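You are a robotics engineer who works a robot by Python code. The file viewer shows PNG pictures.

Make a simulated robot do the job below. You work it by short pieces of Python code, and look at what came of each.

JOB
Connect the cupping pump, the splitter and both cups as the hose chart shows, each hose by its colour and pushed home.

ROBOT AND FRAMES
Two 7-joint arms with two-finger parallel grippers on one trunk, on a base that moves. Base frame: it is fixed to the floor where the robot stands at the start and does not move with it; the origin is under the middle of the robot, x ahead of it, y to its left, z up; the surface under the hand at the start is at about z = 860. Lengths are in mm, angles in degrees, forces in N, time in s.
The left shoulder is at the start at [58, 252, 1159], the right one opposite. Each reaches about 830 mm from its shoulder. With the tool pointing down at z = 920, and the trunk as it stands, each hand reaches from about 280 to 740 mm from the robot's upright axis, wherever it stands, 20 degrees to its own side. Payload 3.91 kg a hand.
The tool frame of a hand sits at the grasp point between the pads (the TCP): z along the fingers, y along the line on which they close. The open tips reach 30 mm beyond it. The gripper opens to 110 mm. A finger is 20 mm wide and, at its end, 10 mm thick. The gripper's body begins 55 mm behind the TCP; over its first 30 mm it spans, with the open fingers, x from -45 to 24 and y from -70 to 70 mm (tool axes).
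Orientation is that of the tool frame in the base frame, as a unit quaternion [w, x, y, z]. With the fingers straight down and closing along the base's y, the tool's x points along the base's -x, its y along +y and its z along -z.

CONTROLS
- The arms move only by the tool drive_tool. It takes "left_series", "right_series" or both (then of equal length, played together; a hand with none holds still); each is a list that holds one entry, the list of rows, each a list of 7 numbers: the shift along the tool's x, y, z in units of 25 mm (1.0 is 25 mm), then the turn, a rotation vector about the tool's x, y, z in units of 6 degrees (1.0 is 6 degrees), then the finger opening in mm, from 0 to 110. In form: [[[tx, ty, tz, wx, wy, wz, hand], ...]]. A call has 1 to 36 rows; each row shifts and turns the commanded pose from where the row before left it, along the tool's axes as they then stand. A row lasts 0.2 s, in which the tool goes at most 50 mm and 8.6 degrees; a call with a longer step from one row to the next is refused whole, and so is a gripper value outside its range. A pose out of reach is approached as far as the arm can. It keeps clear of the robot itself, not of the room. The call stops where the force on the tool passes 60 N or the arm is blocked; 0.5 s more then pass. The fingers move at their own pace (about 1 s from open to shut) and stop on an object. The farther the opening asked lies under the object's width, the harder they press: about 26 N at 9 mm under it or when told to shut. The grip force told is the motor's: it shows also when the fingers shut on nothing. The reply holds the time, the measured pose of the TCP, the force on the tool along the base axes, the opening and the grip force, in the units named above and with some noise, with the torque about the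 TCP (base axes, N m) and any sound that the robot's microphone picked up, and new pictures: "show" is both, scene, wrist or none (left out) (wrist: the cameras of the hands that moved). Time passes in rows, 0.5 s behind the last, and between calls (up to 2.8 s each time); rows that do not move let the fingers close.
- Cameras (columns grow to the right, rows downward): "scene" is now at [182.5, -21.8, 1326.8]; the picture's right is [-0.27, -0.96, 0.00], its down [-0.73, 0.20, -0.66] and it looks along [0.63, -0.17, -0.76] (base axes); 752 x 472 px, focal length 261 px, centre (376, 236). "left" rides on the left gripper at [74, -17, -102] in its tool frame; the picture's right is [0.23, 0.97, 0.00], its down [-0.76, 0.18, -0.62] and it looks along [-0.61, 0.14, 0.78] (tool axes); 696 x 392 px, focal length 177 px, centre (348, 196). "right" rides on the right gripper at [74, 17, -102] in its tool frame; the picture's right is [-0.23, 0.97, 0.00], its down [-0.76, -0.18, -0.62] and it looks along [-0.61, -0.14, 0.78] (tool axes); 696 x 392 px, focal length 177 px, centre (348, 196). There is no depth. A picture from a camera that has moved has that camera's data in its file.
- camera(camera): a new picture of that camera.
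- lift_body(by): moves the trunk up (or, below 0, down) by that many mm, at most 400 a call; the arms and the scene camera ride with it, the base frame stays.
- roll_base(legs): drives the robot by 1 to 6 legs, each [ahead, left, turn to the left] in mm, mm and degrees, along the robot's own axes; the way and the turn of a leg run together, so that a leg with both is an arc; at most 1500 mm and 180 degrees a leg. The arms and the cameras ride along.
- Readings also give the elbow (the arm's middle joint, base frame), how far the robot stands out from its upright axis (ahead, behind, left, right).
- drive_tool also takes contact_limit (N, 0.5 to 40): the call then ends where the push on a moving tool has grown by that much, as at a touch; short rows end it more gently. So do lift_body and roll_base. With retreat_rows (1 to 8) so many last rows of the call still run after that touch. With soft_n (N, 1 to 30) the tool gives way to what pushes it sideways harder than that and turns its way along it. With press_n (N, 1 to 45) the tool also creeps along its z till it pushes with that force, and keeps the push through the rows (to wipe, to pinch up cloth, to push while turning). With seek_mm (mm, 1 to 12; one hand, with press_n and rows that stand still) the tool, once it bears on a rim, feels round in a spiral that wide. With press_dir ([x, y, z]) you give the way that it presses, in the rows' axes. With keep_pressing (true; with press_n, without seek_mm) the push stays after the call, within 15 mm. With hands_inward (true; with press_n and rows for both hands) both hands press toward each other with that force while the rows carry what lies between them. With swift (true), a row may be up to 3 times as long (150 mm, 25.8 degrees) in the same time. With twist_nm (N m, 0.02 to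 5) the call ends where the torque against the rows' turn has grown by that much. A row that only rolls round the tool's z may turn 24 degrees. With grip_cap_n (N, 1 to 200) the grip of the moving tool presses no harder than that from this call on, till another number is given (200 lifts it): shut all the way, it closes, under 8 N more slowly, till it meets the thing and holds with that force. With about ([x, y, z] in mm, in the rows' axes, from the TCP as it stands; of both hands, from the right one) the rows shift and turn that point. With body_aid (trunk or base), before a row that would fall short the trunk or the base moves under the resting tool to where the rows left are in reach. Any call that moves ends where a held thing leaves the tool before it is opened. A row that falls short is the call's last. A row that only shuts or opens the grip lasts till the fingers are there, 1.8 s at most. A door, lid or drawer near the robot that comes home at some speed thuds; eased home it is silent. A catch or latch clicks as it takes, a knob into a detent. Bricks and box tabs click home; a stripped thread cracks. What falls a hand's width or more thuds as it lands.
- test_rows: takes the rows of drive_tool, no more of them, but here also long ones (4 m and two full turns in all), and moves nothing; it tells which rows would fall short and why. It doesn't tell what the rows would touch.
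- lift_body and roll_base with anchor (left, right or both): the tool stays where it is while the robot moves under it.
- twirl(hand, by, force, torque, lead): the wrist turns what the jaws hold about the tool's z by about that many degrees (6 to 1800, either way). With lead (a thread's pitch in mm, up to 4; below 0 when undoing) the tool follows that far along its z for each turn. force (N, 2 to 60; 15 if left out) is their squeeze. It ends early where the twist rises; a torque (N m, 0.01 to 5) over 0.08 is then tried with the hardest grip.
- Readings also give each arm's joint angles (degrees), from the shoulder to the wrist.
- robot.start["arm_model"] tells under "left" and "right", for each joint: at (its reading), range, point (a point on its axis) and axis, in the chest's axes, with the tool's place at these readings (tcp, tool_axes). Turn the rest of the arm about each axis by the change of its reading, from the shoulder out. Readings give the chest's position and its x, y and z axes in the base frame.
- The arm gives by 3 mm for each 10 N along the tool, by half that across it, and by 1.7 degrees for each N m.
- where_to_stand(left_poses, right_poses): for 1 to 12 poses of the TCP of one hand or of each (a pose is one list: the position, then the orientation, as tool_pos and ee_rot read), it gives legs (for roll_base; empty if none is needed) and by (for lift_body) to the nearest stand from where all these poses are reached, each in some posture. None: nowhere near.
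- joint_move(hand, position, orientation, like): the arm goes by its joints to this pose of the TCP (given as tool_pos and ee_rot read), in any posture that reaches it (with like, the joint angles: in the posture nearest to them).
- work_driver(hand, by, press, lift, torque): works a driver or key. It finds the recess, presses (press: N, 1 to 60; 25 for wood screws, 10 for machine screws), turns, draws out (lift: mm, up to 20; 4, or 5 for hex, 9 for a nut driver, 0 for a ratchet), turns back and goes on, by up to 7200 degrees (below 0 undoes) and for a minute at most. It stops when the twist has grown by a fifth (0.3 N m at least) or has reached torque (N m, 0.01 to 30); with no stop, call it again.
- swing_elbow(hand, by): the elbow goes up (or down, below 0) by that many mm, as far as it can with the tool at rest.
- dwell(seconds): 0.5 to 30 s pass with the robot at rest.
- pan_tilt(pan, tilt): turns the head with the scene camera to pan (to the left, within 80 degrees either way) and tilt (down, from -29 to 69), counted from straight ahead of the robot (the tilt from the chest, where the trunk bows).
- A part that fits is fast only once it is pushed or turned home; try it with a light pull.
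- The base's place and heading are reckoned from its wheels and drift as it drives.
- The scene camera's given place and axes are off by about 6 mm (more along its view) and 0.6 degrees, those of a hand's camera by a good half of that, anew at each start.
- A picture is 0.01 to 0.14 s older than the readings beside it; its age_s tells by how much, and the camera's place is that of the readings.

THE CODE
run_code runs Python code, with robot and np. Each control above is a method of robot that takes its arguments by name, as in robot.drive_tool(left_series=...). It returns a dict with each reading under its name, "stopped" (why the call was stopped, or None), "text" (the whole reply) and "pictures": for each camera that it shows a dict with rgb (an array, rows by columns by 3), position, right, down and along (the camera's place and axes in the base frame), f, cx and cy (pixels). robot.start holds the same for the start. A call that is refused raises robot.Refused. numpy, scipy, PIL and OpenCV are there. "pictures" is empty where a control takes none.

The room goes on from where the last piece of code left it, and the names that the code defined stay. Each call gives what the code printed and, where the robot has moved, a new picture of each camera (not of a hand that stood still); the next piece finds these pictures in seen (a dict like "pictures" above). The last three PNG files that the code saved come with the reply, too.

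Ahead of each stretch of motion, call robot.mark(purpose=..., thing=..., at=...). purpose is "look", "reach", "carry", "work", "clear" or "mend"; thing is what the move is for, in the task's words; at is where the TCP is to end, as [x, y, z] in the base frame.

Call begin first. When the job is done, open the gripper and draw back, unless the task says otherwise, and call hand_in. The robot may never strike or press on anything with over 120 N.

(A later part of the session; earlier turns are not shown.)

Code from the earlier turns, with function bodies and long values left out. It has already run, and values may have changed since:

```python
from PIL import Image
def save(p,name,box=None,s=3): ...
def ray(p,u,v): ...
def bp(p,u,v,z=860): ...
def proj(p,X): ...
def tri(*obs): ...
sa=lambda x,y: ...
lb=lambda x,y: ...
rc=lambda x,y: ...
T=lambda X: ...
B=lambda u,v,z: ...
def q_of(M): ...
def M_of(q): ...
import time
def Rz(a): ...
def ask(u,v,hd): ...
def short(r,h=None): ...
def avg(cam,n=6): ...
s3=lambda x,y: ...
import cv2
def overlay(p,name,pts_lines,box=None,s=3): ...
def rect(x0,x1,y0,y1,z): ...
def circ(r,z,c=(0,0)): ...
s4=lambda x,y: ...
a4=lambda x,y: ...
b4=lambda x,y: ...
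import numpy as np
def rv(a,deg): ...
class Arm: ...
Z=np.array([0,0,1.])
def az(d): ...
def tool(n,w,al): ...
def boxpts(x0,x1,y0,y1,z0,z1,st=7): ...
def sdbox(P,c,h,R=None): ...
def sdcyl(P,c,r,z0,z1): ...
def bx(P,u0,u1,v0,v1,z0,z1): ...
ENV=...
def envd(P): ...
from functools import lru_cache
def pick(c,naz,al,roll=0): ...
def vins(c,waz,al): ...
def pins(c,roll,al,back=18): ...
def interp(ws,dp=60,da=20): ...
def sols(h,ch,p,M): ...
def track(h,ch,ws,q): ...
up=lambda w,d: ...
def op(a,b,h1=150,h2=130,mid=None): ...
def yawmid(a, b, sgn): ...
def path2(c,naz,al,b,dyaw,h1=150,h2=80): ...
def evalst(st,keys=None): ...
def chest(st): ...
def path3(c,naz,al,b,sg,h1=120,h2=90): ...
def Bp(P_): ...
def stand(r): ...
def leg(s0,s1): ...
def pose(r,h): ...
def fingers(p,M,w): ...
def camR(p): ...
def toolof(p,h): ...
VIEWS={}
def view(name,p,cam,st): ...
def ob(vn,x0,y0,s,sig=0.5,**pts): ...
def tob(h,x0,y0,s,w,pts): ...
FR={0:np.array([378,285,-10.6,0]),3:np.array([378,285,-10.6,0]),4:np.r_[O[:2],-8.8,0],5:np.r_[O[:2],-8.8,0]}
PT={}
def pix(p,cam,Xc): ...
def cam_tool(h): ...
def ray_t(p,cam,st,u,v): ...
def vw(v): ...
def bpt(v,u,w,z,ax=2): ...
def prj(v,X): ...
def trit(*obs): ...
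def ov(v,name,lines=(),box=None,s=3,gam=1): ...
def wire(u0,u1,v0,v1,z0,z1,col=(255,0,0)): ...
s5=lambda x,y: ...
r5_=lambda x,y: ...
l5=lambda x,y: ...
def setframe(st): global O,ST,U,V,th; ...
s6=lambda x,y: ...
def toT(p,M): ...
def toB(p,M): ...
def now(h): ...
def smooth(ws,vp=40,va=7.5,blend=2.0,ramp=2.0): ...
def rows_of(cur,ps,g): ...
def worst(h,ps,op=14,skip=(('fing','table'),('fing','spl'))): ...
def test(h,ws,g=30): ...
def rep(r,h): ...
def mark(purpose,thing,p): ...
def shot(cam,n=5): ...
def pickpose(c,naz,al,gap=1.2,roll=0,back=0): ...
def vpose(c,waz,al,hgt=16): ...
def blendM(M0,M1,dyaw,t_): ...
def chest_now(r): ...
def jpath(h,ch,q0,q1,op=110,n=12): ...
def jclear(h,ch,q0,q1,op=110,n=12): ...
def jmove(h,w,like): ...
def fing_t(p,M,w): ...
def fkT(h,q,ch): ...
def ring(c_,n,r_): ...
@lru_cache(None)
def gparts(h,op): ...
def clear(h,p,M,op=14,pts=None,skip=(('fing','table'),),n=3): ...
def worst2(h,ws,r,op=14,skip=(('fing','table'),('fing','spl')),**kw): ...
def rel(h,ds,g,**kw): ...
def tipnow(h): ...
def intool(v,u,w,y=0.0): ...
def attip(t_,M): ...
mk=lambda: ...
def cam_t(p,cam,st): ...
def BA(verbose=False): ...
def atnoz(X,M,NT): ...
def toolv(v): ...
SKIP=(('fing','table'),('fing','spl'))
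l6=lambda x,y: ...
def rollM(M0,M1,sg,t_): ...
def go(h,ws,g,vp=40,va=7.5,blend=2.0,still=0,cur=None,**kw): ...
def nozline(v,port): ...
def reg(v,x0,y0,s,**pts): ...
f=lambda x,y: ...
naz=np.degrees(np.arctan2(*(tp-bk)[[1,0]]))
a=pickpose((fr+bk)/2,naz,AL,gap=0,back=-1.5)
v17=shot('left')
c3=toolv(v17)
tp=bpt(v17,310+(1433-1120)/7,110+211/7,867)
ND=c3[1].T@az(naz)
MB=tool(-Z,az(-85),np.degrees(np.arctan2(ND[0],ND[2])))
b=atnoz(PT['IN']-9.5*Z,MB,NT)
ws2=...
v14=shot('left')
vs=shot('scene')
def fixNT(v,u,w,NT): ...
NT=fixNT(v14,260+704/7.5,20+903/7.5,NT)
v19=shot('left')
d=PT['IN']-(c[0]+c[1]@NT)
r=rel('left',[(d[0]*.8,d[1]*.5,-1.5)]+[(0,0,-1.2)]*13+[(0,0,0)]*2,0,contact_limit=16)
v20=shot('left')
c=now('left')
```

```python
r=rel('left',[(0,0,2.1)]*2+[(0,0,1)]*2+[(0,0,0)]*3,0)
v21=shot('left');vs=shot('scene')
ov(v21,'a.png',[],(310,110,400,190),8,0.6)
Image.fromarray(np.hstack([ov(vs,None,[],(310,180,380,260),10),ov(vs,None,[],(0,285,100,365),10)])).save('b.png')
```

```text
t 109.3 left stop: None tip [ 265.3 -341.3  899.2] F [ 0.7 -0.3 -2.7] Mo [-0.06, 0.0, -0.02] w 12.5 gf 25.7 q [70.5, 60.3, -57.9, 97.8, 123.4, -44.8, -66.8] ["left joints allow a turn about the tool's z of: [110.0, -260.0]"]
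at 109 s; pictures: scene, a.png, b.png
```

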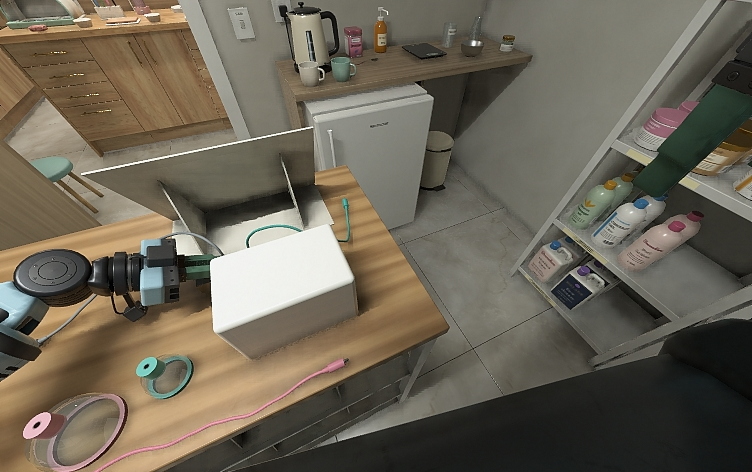

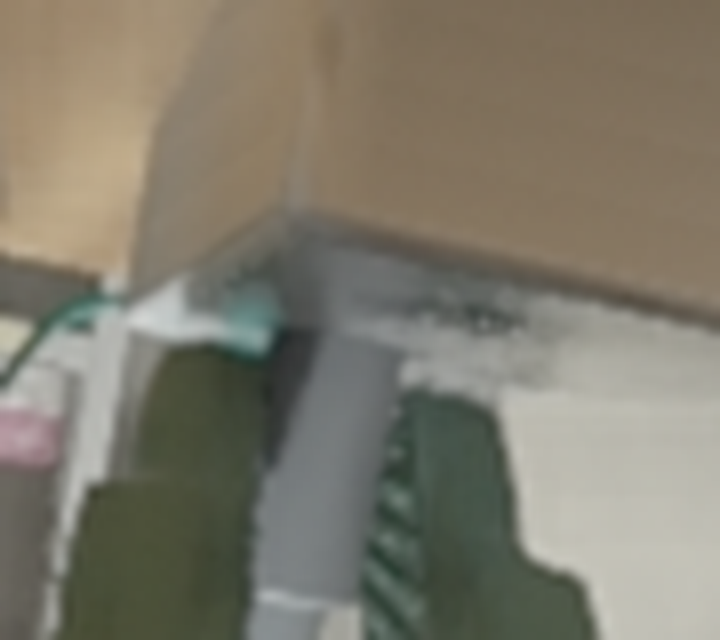

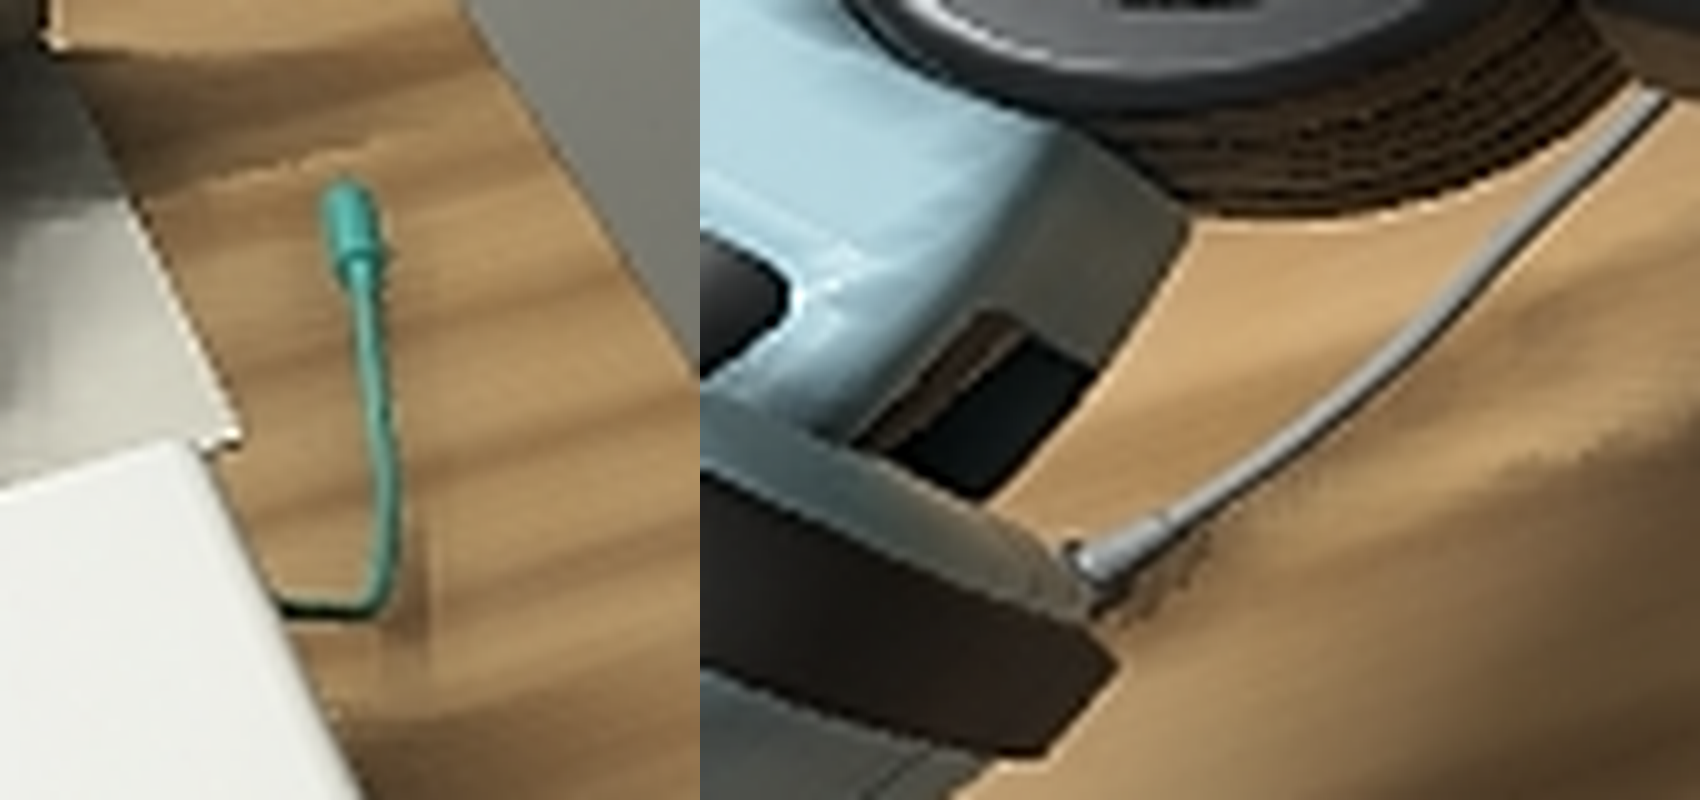

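```python
tB=bpt(vs,345.2,202.3,867);tl=bpt(vs,346.2,209.5,867);print(tB,np.degrees(np.arctan2(*(tB-tl)[[1,0]])))
g1_=bpt(vs,38.5,341.8,867);g2_=bpt(vs,47,336.8,867);gaz=np.degrees(np.arctan2(*(g1_-g2_)[[1,0]]));gB=g1_+13*az(gaz);print(gB,gaz)
def hpose(c,roll,al,back=12.5):
    n=az(0);M=tool(n,rv(n,-roll)@Z,al);return np.array(c,float)-n*back-30*M[:,2],M
def path4(a,b,dyaw,h1=150,h2=80,top=None):
    ws=[a,up(a,h1)];e=up(b,h2)
    for t_ in (.25,.5,.75):
        p=ws[1][0]*(1-t_)+e[0]*t_
        if top: p[2]=max(p[2],top-(abs(t_-.5)>.1)*30)
        ws.append((p,blendM(a[1],b[1],dyaw,t_)))
    return ws+[e,b]
VAR={}
VAR['T2']=[((al,w),path4(pickpose(tB,166,al),vpose(PT['small'],w,al,12),w-166,150,60,1150)) for al in(64,) for w in(25,0,-30,385,350)]
VAR['GB']=[((al,ro),path4(pickpose(gB,gaz,al),hpose(PT['SUC'],ro,al),-gaz,200,200,1220)) for al,ro in((75,25),(75,0))]
VAR['PA-BODY']=[((w,),path4(pickpose(PT['pA'],-90,62),vpose(PT['BODY'],w,62,12),w+90,200,80,1150)) for w in(-80,)]
VAR['PB-large']=[((w,),path4(pickpose(PT['pB'],90,66),vpose(PT['large'],w,66,12),w-90,150,60)) for w in(30,0,-45,-90)]
VAR['PA-large']=[((w,),path4(pickpose(PT['pA'],-90,70),vpose(PT['large'],w,70,12),w+90,100,40)) for w in(-90,-60)]
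VAR['PB-BODY']=[((w,),path4(pickpose(PT['pB'],90,62),vpose(PT['BODY'],w,62,12),w-90,200,80,1130)) for w in(-80,280)]
print(stand(r))
for st in [tuple(stand(r).round()),(850,-400,175),(860,-470,180),(860,-420,185)]:
    print(st,evalst(st),flush=True)
for k,vs_ in VAR.items():
    for par,ws in vs_: print(k,par,clear('left',*ws[0],27,n=2),clear('right',*ws[-1],skip=SKIP+(('fing','small'),('fing','large'),('fing','pump')),n=2))
```

```text
[152.73 -62.05 867.  ] 165.40467479522744
[ 277.91 -681.05  867.  ] -66.19305694084971
[ 828.51 -250.69  168.07]
(np.float64(829.0), np.float64(-251.0), np.float64(168.0)) {'T2': [(1, 'r', (64, 25), 626)], 'GB': [(0, 'l', (75, 25), 615)], 'PA-BODY': [], 'PB-large': [], 'PA-large': [], 'PB-BODY': [(2, 'l', (280,), 471)]}
(850, -400, 175) {'T2': [(12, 'r', (64, 25), 591)], 'GB': [], 'PA-BODY': [(3, 'l', (-80,), 502)], 'PB-large': [], 'PA-large': [(1, 'l', (-90,), 364)], 'PB-BODY': [(17, 'l', (280,), 559)]}
(860, -470, 180) {'T2': [(7, 'r', (64, 350), 580)], 'GB': [], 'PA-BODY': [(10, 'l', (-80,), 547)], 'PB-large': [(8, 'l', (30,), 516)], 'PA-large': [(11, 'l', (-90,), 375)], 'PB-BODY': [(1, 'l', (280,), 629)]}
(860, -420, 185) {'T2': [(7, 'r', (64, 350), 555)], 'GB': [], 'PA-BODY': [(9, 'l', (-80,), 557)], 'PB-large': [(8, 'l', (30,), 493)], 'PA-large': [(13, 'l', (-90,), 404)], 'PB-BODY': [(4, 'l', (280,), 618)]}
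T2 (64, 25) [(12, 'cam', 'chart'), (38, 'wrist', 'chart')] [(38, 'body', 'pump'), (39, 'back', 'pump')]
T2 (64, 0) [(12, 'cam', 'chart'), (38, 'wrist', 'chart')] [(52, 'cam', 'table'), (58, 'body', 'large')]
T2 (64, -30) [(12, 'cam', 'chart'), (38, 'wrist', 'chart')] [(17, 'body', 'large'), (40, 'cam', 'table')]
T2 (64, 385) [(12, 'cam', 'chart'), (38, 'wrist', 'chart')] [(38, 'body', 'pump'), (39, 'back', 'pump')]
T2 (64, 350) [(12, 'cam', 'chart'), (38, 'wrist', 'chart')] [(46, 'body', 'large'), (49, 'cam', 'table')]
GB (75, 25) [(74, 'back', 'table'), (80, 'body', 'table')] [(9, 'body', 'pump'), (18, 'neck', 'pump')]
GB (75, 0) [(74, 'back', 'table'), (80, 'body', 'table')] [(9, 'body', 'pump'), (25, 'neck', 'pump')]
PA-BODY (-80,) [(-2, 'back', 'large'), (14, 'body', 'large')] [(9, 'cam', 'table'), (58, 'body', 'table')]
PB-large (30,) [(12, 'back', 'pump'), (12, 'body', 'pump')] [(71, 'cam', 'table'), (76, 'body', 'large')]
PB-large (0,) [(12, 'back', 'pump'), (12, 'body', 'pump')] [(76, 'body', 'large'), (78, 'cam', 'table')]
PB-large (-45,) [(12, 'back', 'pump'), (12, 'body', 'pump')] [(51, 'cam', 'table'), (75, 'body', 'large')]
PB-large (-90,) [(12, 'back', 'pump'), (12, 'body', 'pump')] [(50, 'cam', 'table'), (74, 'body', 'large')]
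PA-large (-90,) [(7, 'back', 'large'), (24, 'body', 'large')] [(39, 'cam', 'table'), (70, 'body', 'large')]
PA-large (-60,) [(7, 'back', 'large'), (24, 'body', 'large')] [(39, 'cam', 'table'), (71, 'body', 'large')]
PB-BODY (-80,) [(12, 'back', 'pump'), (12, 'body', 'pump')] [(9, 'cam', 'table'), (58, 'body', 'table')]
PB-BODY (280,) [(12, 'back', 'pump'), (12, 'body', 'pump')] [(9, 'cam', 'table'), (58, 'body', 'table')]
at 109 s; pictures: none, as the robot has not moved
```

```python
VAR['T2']=[((al,w),path4(pickpose(tB,166,al),vpose(PT['small'],w,al,12),w-166,150,60,1120)) for al in(62,) for w in(30,0,-35,385,350,325)]
VAR['GB']=[((al,ro),path4(pickpose(gB,gaz,al),hpose(PT['SUC'],ro,al),-gaz,150,200,1190)) for al,ro in((75,25),(75,0),(75,-15))]
VAR['PB-large']=[((w,),path4(pickpose(PT['pB'],90,66),vpose(PT['large'],w,66,12),w-90,150,60)) for w in(200,60,30,0,-90)]
VAR['PB-BODY']=[((w,),path4(pickpose(PT['pB'],90,62),vpose(PT['BODY'],w,62,12),w-90,200,80,1130)) for w in(-70,290)]
VAR['PA-large']=[((w,),path4(pickpose(PT['pA'],-90,70),vpose(PT['large'],w,70,12),w+90,100,40)) for w in(-90,)]
t=time.time()
for st in [(820,-560,183),(820,-520,188),(840,-540,192),(800,-500,183),(850,-430,177),(810,-260,178),(800,-290,172),(800,-300,180)]:
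    print(st,evalst(st),flush=True)
print(time.time()-t)
```

```text
(820, -560, 183) {'T2': [(5, 'r', (62, 325), 554)], 'GB': [(4, 'r', (75, 25), 594)], 'PA-BODY': [(12, 'l', (-80,), 555)], 'PB-large': [], 'PA-large': [(11, 'l', (-90,), 359)], 'PB-BODY': []}
(820, -520, 188) {'T2': [(4, 'r', (62, 325), 522)], 'GB': [(6, 'r', (75, 25), 595)], 'PA-BODY': [(12, 'l', (-80,), 560)], 'PB-large': [], 'PA-large': [(13, 'l', (-90,), 368)], 'PB-BODY': []}
(840, -540, 192) {'T2': [(2, 'r', (62, 325), 535)], 'GB': [(3, 'r', (75, 25), 582)], 'PA-BODY': [(12, 'l', (-80,), 601)], 'PB-large': [], 'PA-large': [(22, 'l', (-90,), 405)], 'PB-BODY': []}
(800, -500, 183) {'T2': [(4, 'r', (62, 325), 514)], 'GB': [(9, 'r', (75, 25), 612)], 'PA-BODY': [(11, 'l', (-80,), 514)], 'PB-large': [], 'PA-large': [(4, 'l', (-90,), 329)], 'PB-BODY': []}
(850, -430, 177) {'T2': [(7, 'r', (62, 30), 570)], 'GB': [], 'PA-BODY': [(7, 'l', (-80,), 515)], 'PB-large': [(11, 'l', (200,), 529)], 'PA-large': [(4, 'l', (-90,), 362)], 'PB-BODY': [(16, 'l', (290,), 580)]}
(810, -260, 178) {'T2': [(11, 'r', (62, 30), 553)], 'GB': [(1, 'l', (75, 0), 601)], 'PA-BODY': [], 'PB-large': [(0, 'l', (200,), 507)], 'PA-large': [], 'PB-BODY': [(8, 'l', (290,), 479)]}
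(800, -290, 172) {'T2': [(11, 'r', (62, 30), 561)], 'GB': [(0, 'l', (75, 0), 584)], 'PA-BODY': [], 'PB-large': [(3, 'l', (200,), 469)], 'PA-large': [], 'PB-BODY': [(6, 'l', (290,), 446)]}
(800, -300, 180) {'T2': [(5, 'r', (62, 385), 524)], 'GB': [(2, 'l', (75, 0), 623)], 'PA-BODY': [], 'PB-large': [(4, 'l', (200,), 498)], 'PA-large': [], 'PB-BODY': [(14, 'l', (290,), 483)]}
32.268935441970825
at 109 s; pictures: none, as the robot has not moved
```

```python
@lru_cache(None)
def gparts(h,op):
    s=1 if h=='right' else -1;o=op/2+1
    return {'body':(boxpts(-23,24,-56,56,-95,-55),0),'back':(boxpts(-45,-23,-24,24,-95,-55),0),
      'fing':(np.vstack([boxpts(-10,10,a*o,a*(o+10),8,30,5) for a in(1,-1)]+[boxpts(-11,11,a*o,a*(o+15),-55,8) for a in(1,-1)]),0),
      'cam':(np.array([[80,19*s,-108.]]),25),'neck':(np.array([[0,0,z] for z in(-110,-130,-150.)]),36),'wrist':(np.array([[0,0,-190.]]),46)}
STA=(858,-445,178);print(evalst(STA,['T2','PA-large','PB-BODY']))
def ride(w,s_from,s_to):
    Rm=Rz(s_to[2]-s_from[2]);return np.array([s_to[0],s_to[1],0])+Rm@(w[0]-np.array([s_from[0],s_from[1],0])),Rm@w[1]
cur=now('left');t0=cur[0]+30*cur[1][:,2]
e=ride(attip((480,-660,1040),tool(az(-90),Z,90)),STA,stand(r));print(e[0])
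ws=[attip(t0+(4,-28,17),cur[1]),attip((300,-405,975),blendM(cur[1],e[1],-15,.2)),e]
print(worst2('left',ws,r,27),test('left',ws))
mark("clear","grey hose in the IN port",e[0])
r=rel('left',[(0,0,-1.0),(0,0,0)],[0,27])
if r['left_gripper_width']>24:
    r=go('left',ws,27,vp=24,va=7.5,blend=3)
    vs=shot('scene');v22=shot('left');ov(vs,'b.png',[],(0,130,400,472),3.5)
```

```text
{'T2': [(8, 'r', (62, 350), 575)], 'PA-large': [(8, 'l', (-90,), 370)], 'PB-BODY': [(12, 'l', (290,), 600)]}
[ 419.1  -397.28 1070.  ]
(12, [(13, 'cam', 'table', 0), (31, 'fing', 'pump', 0), (42, 'body', 'spl', 0), (52, 'body', 'gus', 0), (62, 'body', 'table', 0)], [111.0, 53.0, -65.0, 129.0, 103.0, -108.0, -11.0]) every row is in reach
t 110.0 left stop: None tip [ 265.1 -341.2  898.8] F [0.1 0.4 0.9] Mo [0.01, 0.02, -0.04] w 27.4 gf 0.0 q [70.4, 60.2, -57.8, 97.7, 123.4, -44.9, -66.9] ["left joints allow a turn about the tool's z of: [110.0, -260.0]"]
t 113.5 left stop: None tip [ 419.6 -396.6 1039.4] F [0.7 0.7 0.6] Mo [0.03, -0.02, -0.02] w 27.4 gf 0.0 q [114.9, 54.2, -69.6, 129.2, 103.3, -105.5, -11.3] ["left joints allow a turn about the tool's z of: [160.0, -180.0]"]
at 113 s; pictures: scene, left, b.png
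```

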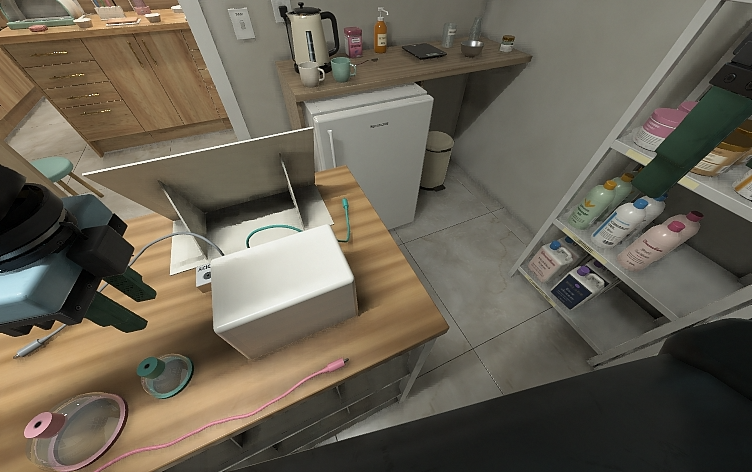

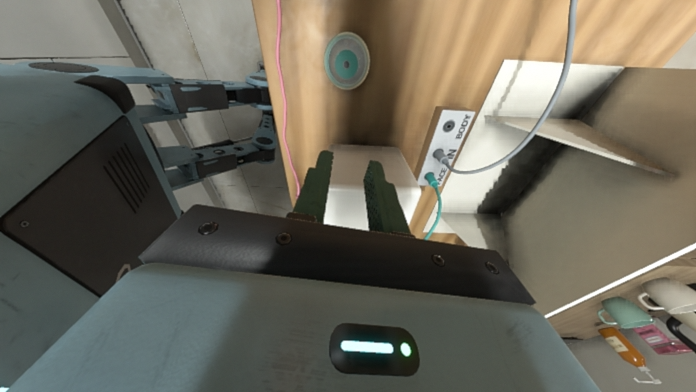

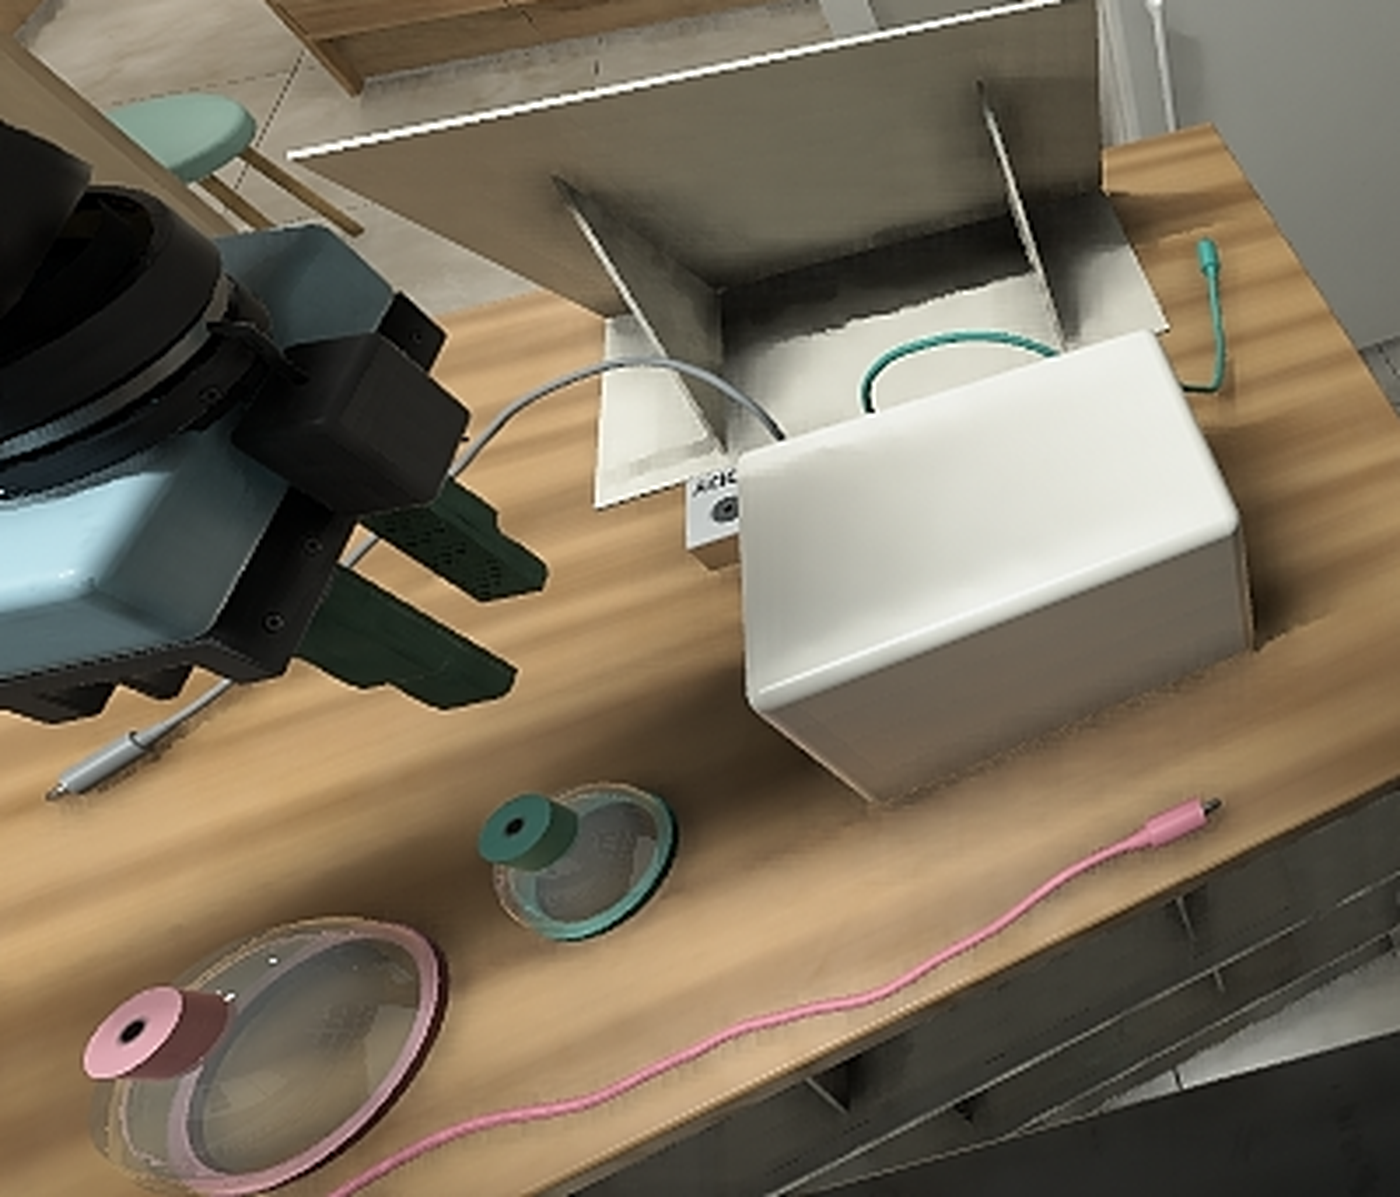

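```python
mark("reach","pink hose's plug",pickpose(PT['pA'],-90,70)[0])
r=robot.roll_base(legs=[leg(stand(r),STA)]);rep(r,'left');print(stand(r))
FR[7]=FR[6].copy();setframe(7)
vS=shot('scene');vL=shot('left');vR=shot('right')
ov(vS,'a.png',mk(),(140,60,600,400),3.5);ov(vL,'b.png',mk(),None,2.3);ov(vR,'c.png',mk(),(260,40,660,260),4)
```

```text
t 115.8 left stop: None tip [ 479.1 -655.2 1040.2] F [-0.3  0.5 -0.3] Mo [0.02, -0.02, -0.02] w 27.4 gf 0.0 q [114.9, 54.2, -69.5, 129.3, 103.4, -105.4, -11.3] []
[ 857.49 -441.23  178.37]
at 116 s; pictures: scene, right, left, a.png, b.png, c.png
```

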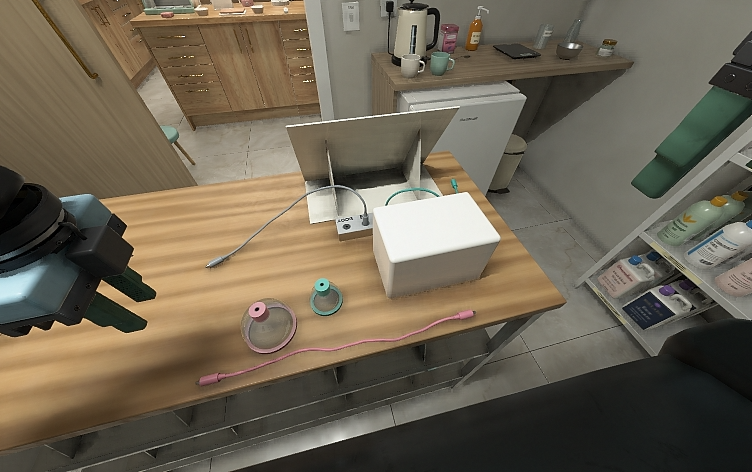

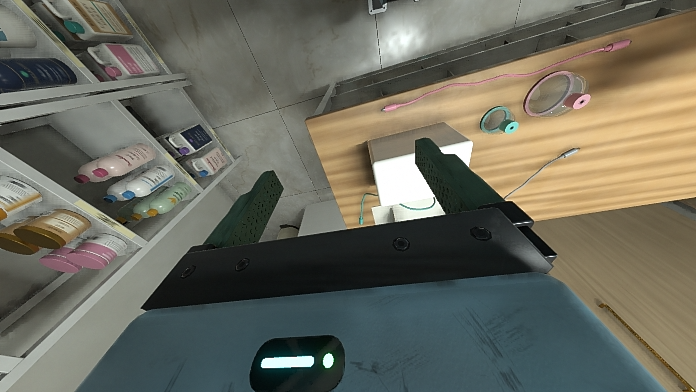

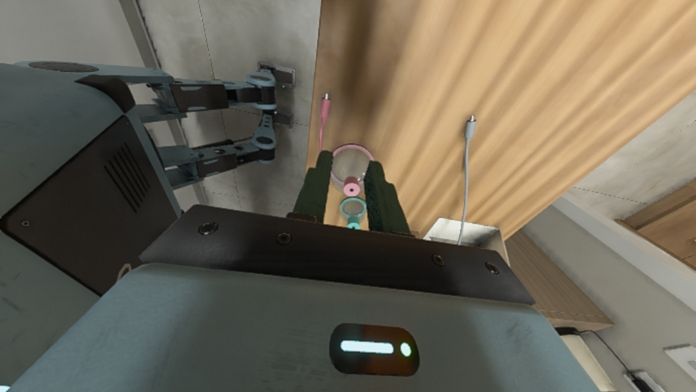

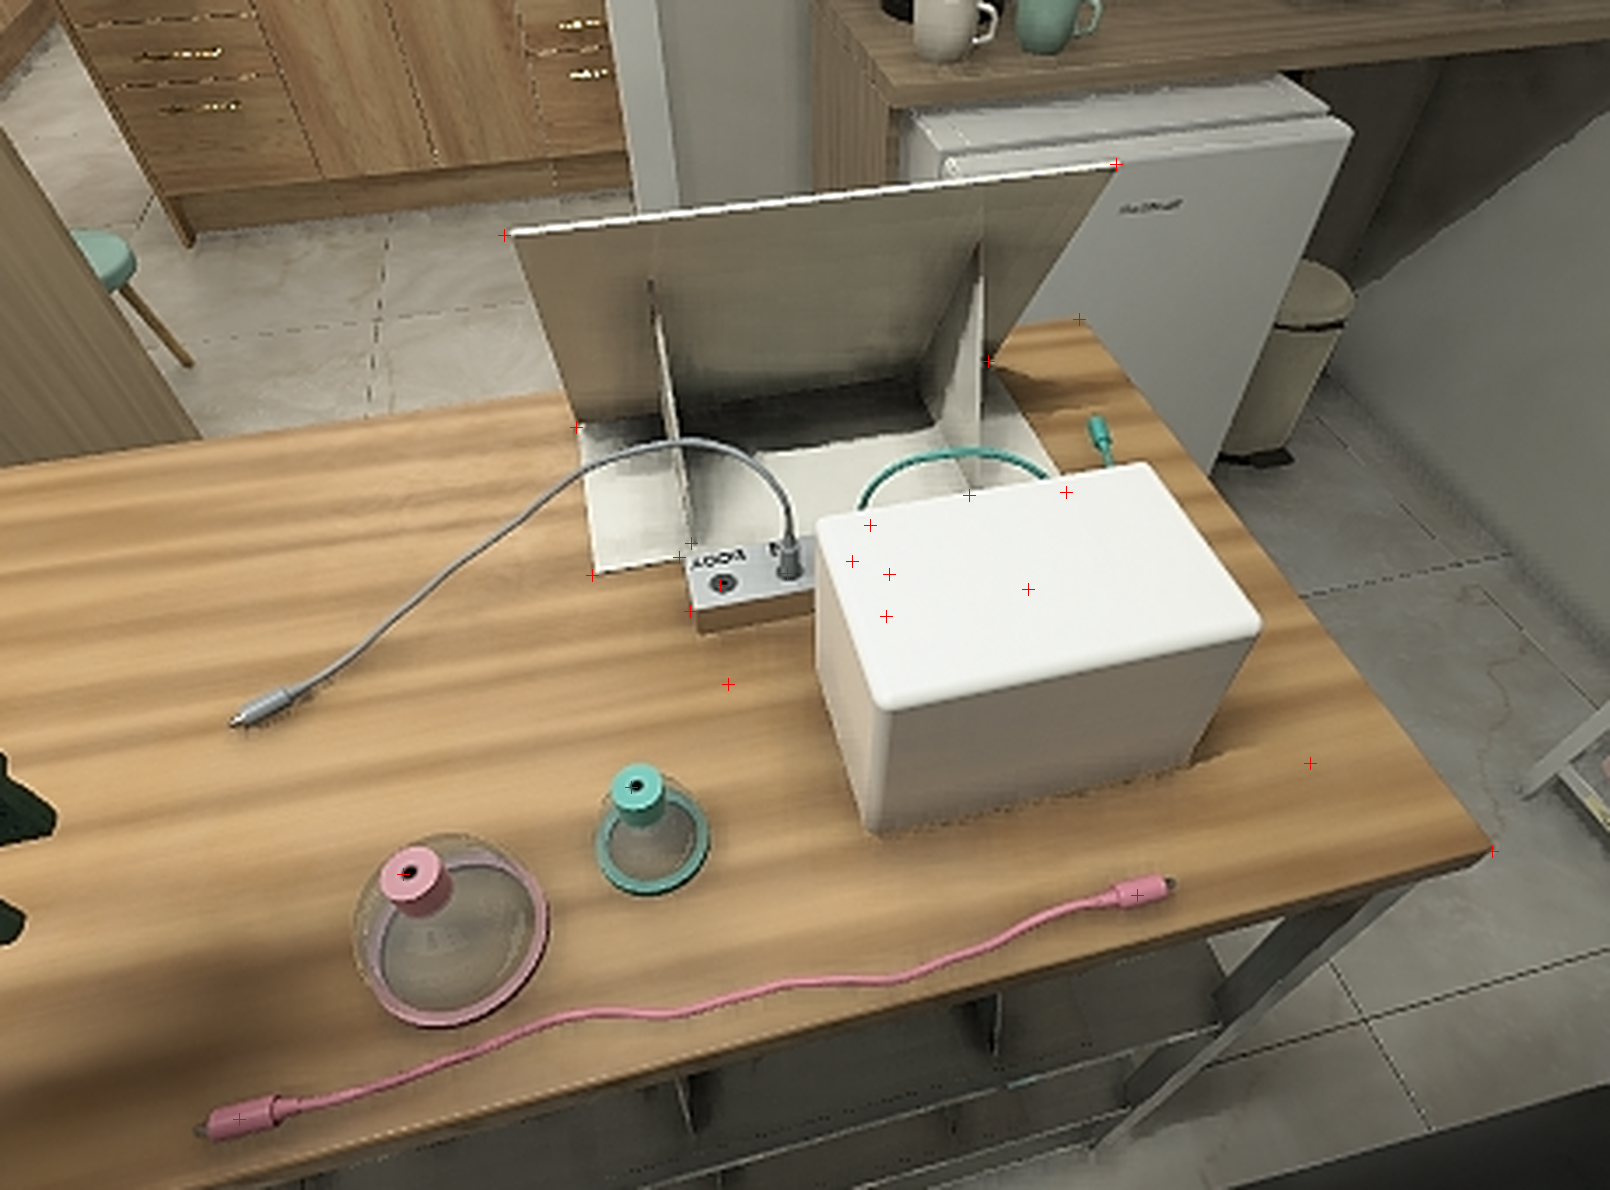

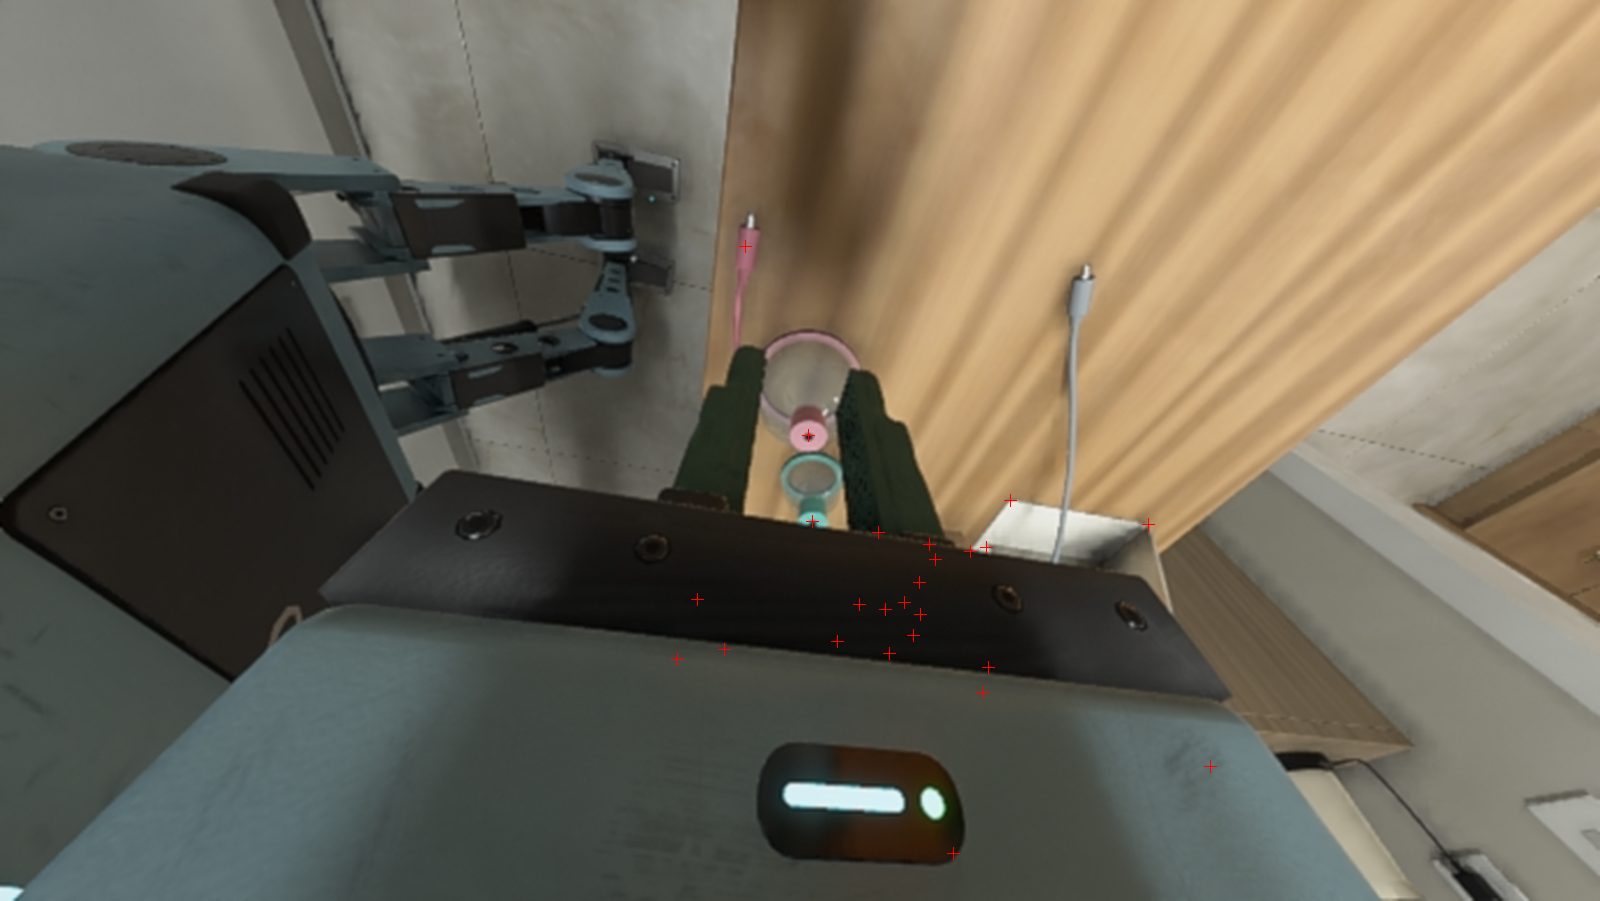

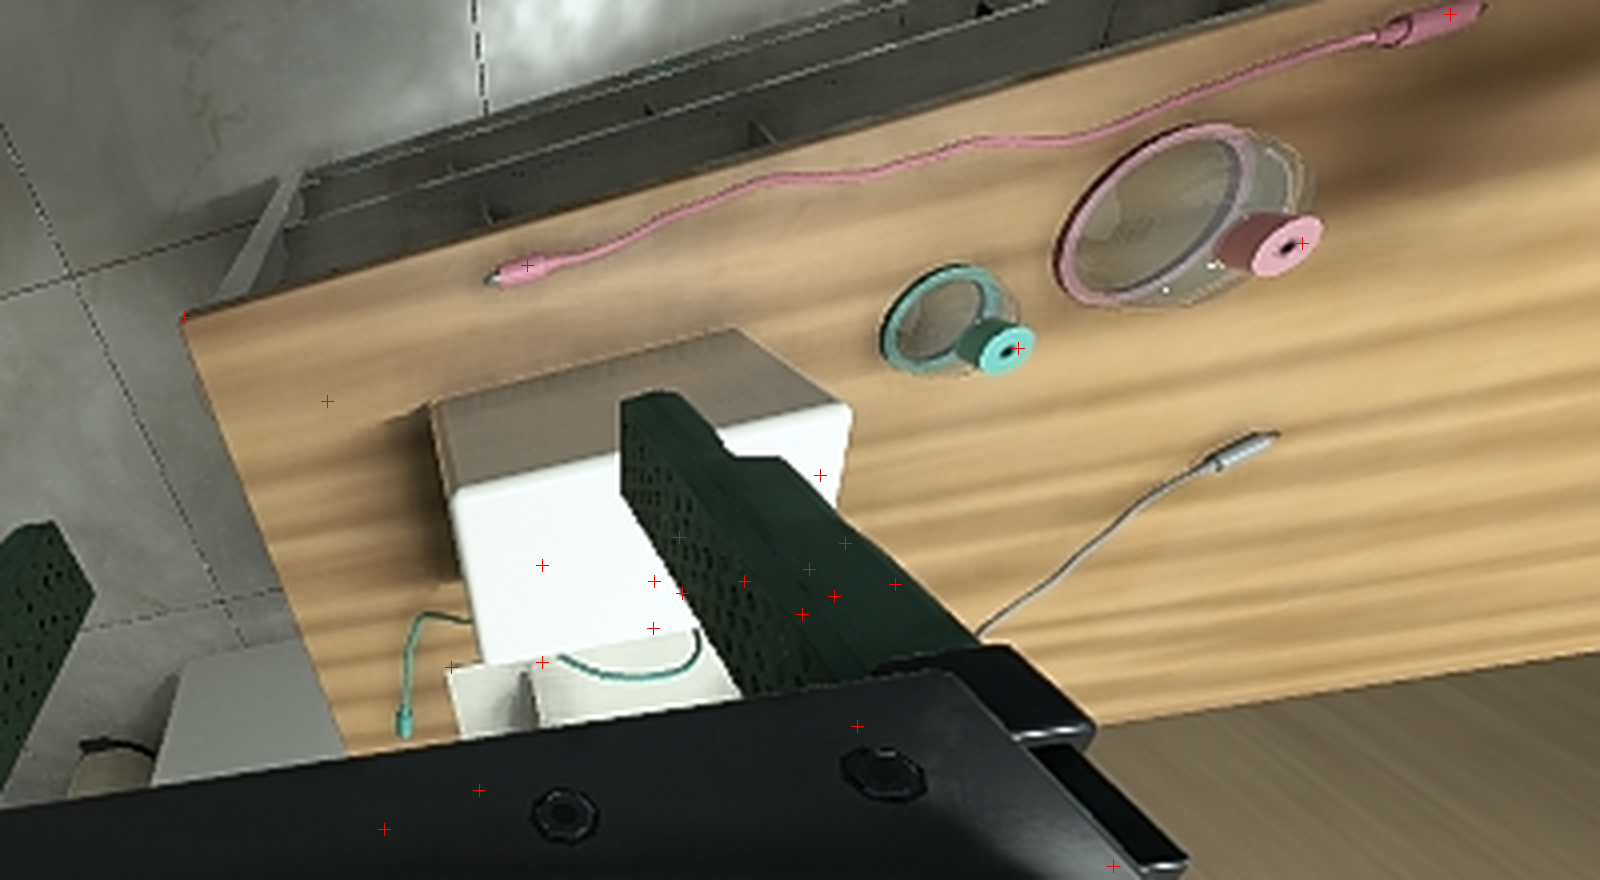

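```python
vS2=shot('scene');vL2=shot('left');vR2=shot('right')
def carry_obs(v0,v1,x0,y0,s,sig=0.4,**pts):
    g=lambda v:cv2.cvtColor(VIEWS[v][0]['rgb'].astype('uint8'),cv2.COLOR_RGB2GRAY)
    p0=np.array([[x0+a/s-.5,y0+b/s-.5] for a,b in pts.values()],np.float32)
    p1,st_,_=cv2.calcOpticalFlowPyrLK(g(v0),g(v1),p0,None,winSize=(15,15),maxLevel=1)
    print(v1,'shift',(p1-p0).mean(0),VIEWS[v1][0]['position']-VIEWS[v0][0]['position'])
    ob(v1,0,0,1,sig,**{k:tuple(float(x)+.5 for x in q) for k,q in zip(pts,p1)})
carry_obs(vS,vS2,140,60,3.5,cTR=(507,234),cTL=(1121,163),t00=(1083,318),t10=(1495,848),cFR=(595,574),cBR=(578,426),BODY=(723,582),small=(636.5,786),large=(409,872.5),pA=(241,1118),pB=(1140,891),s1=(694,610))
carry_obs(vL,vL2,0,0,2.3,large=(808.5,437),pA=(747,249),cFR=(1011,501),cBR=(1148,525))
carry_obs(vR,vR2,260,40,4,t10=(180,320),small=(1007,351),large=(1287,246),pB=(521,270),pA=(1440,20),cFL=(444,669))
BA()
for n in('small','large','pA','pB','BODY','SUC'): print(n,PT[n])
ENV.update(small=tuple(PT['small']),large=tuple(PT['large']))
f=lambda x,y:bpt(vS2,140+x/3.5,60+y/3.5,867)
tp,tl=f(194,1132),f(297,1105);naz=np.degrees(np.arctan2(*(tp-tl)[[1,0]]));print(tp,tl,naz)
AL=70;a=pickpose(PT['pA'],naz,AL,gap=0,back=-1)
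b=vpose(PT['large'],-90,AL,12)
ws=[up(a,90),up(a,35)];ws2=[up(a,70),attip((500,-640,985),blendM(a[1],b[1],-90-naz,.45)),up(b,55),up(b,30)]
print(worst2('left',ws+[a],r,27),worst2('left',ws+[a]+ws2+[b],r,skip=SKIP+(('fing','large'),)));print(test('left',ws+[a]+ws2+[b]))
```

```text
S_35 shift [ 0.01 -0.  ] [0. 0. 0.]
L_36 shift [ 0.02 -0.08] [0. 0. 0.]
R_37 shift [0.01 0.05] [0. 0. 0.]
cost 87.8 n 269 FING [ 1.25 30.09] TZ [860.22] {'scene': [-1.76, -4.89, -6.98, 0.43, 0.37, 0.13], 'left': [-0.04, 0.87, 6.28, -0.02, -0.45, 0.06], 'right': [4.55, 0.01, 7.86, -0.31, -0.13, -0.27]} {'R0': {'t00': [0.9, 0.3]}, 'S4': {'s2': [0.1, -1.2], 's4': [-0.8, -0.8]}, 'R4': {'t10': [-0.8, 0.6]}}
small [ 425.71 -458.68  923.65]
large [ 455.47 -562.95  939.4 ]
pA [ 520.48 -656.23  869.01]
pB [ 520.58 -210.49  868.37]
BODY [ 265.36 -389.04  887.49]
SUC [ 323.72 -196.04  894.56]
[ 520.82 -677.21  867.  ] [ 520.39 -633.46  867.  ] -89.42719652023332
(7, [(20, 'back', 'large', 6), (24, 'body', 'large', 6), (37, 'fing', 'large', 6), (51, 'neck', 'large', 6), (68, 'back', 'table', 6)], [100.0, 43.0, -94.0, 133.0, 75.0, -108.0, 4.0]) (23, [(36, 'back', 'large', 5), (37, 'body', 'large', 5), (38, 'cam', 'table', 22), (67, 'neck', 'large', 5), (90, 'back', 'table', 5)], [71.0, 68.0, -64.0, 120.0, 135.0, -41.0, -74.0])
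every row is in reach
at 116 s; pictures: scene
```

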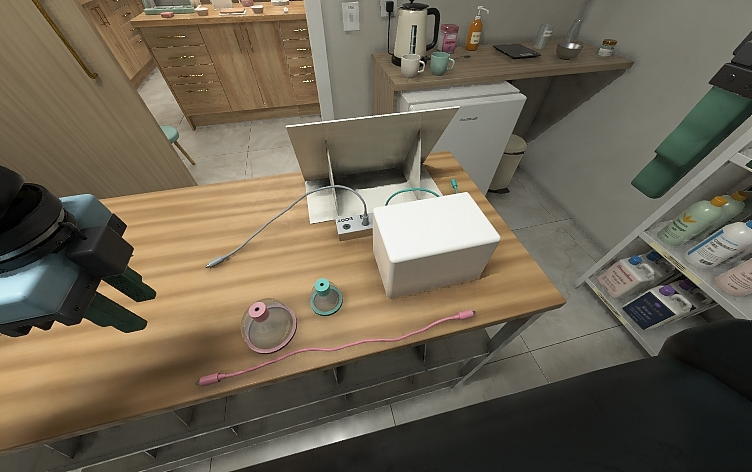

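```python
AL=69;a=pickpose(PT['pA'],naz,AL,gap=0,back=-1)
r=go('left',[up(a,90),up(a,35)],27,vp=22,blend=3,still=1)
v23=shot('left');ov(v23,'a.png',mk(),(270,80,470,260),7,0.8)
```

```text
t 118.3 left stop: None tip [ 520.3 -657.4  899.8] F [-0.5 -0.2 -0.1] Mo [0.03, 0.03, 0.0] w 27.4 gf 0.0 q [120.0, 39.9, -107.6, 134.8, 85.3, -97.9, 7.2] ["left joints allow a turn about the tool's z of: [180.0, -160.0]"]
at 118 s; pictures: scene, left, a.png
```

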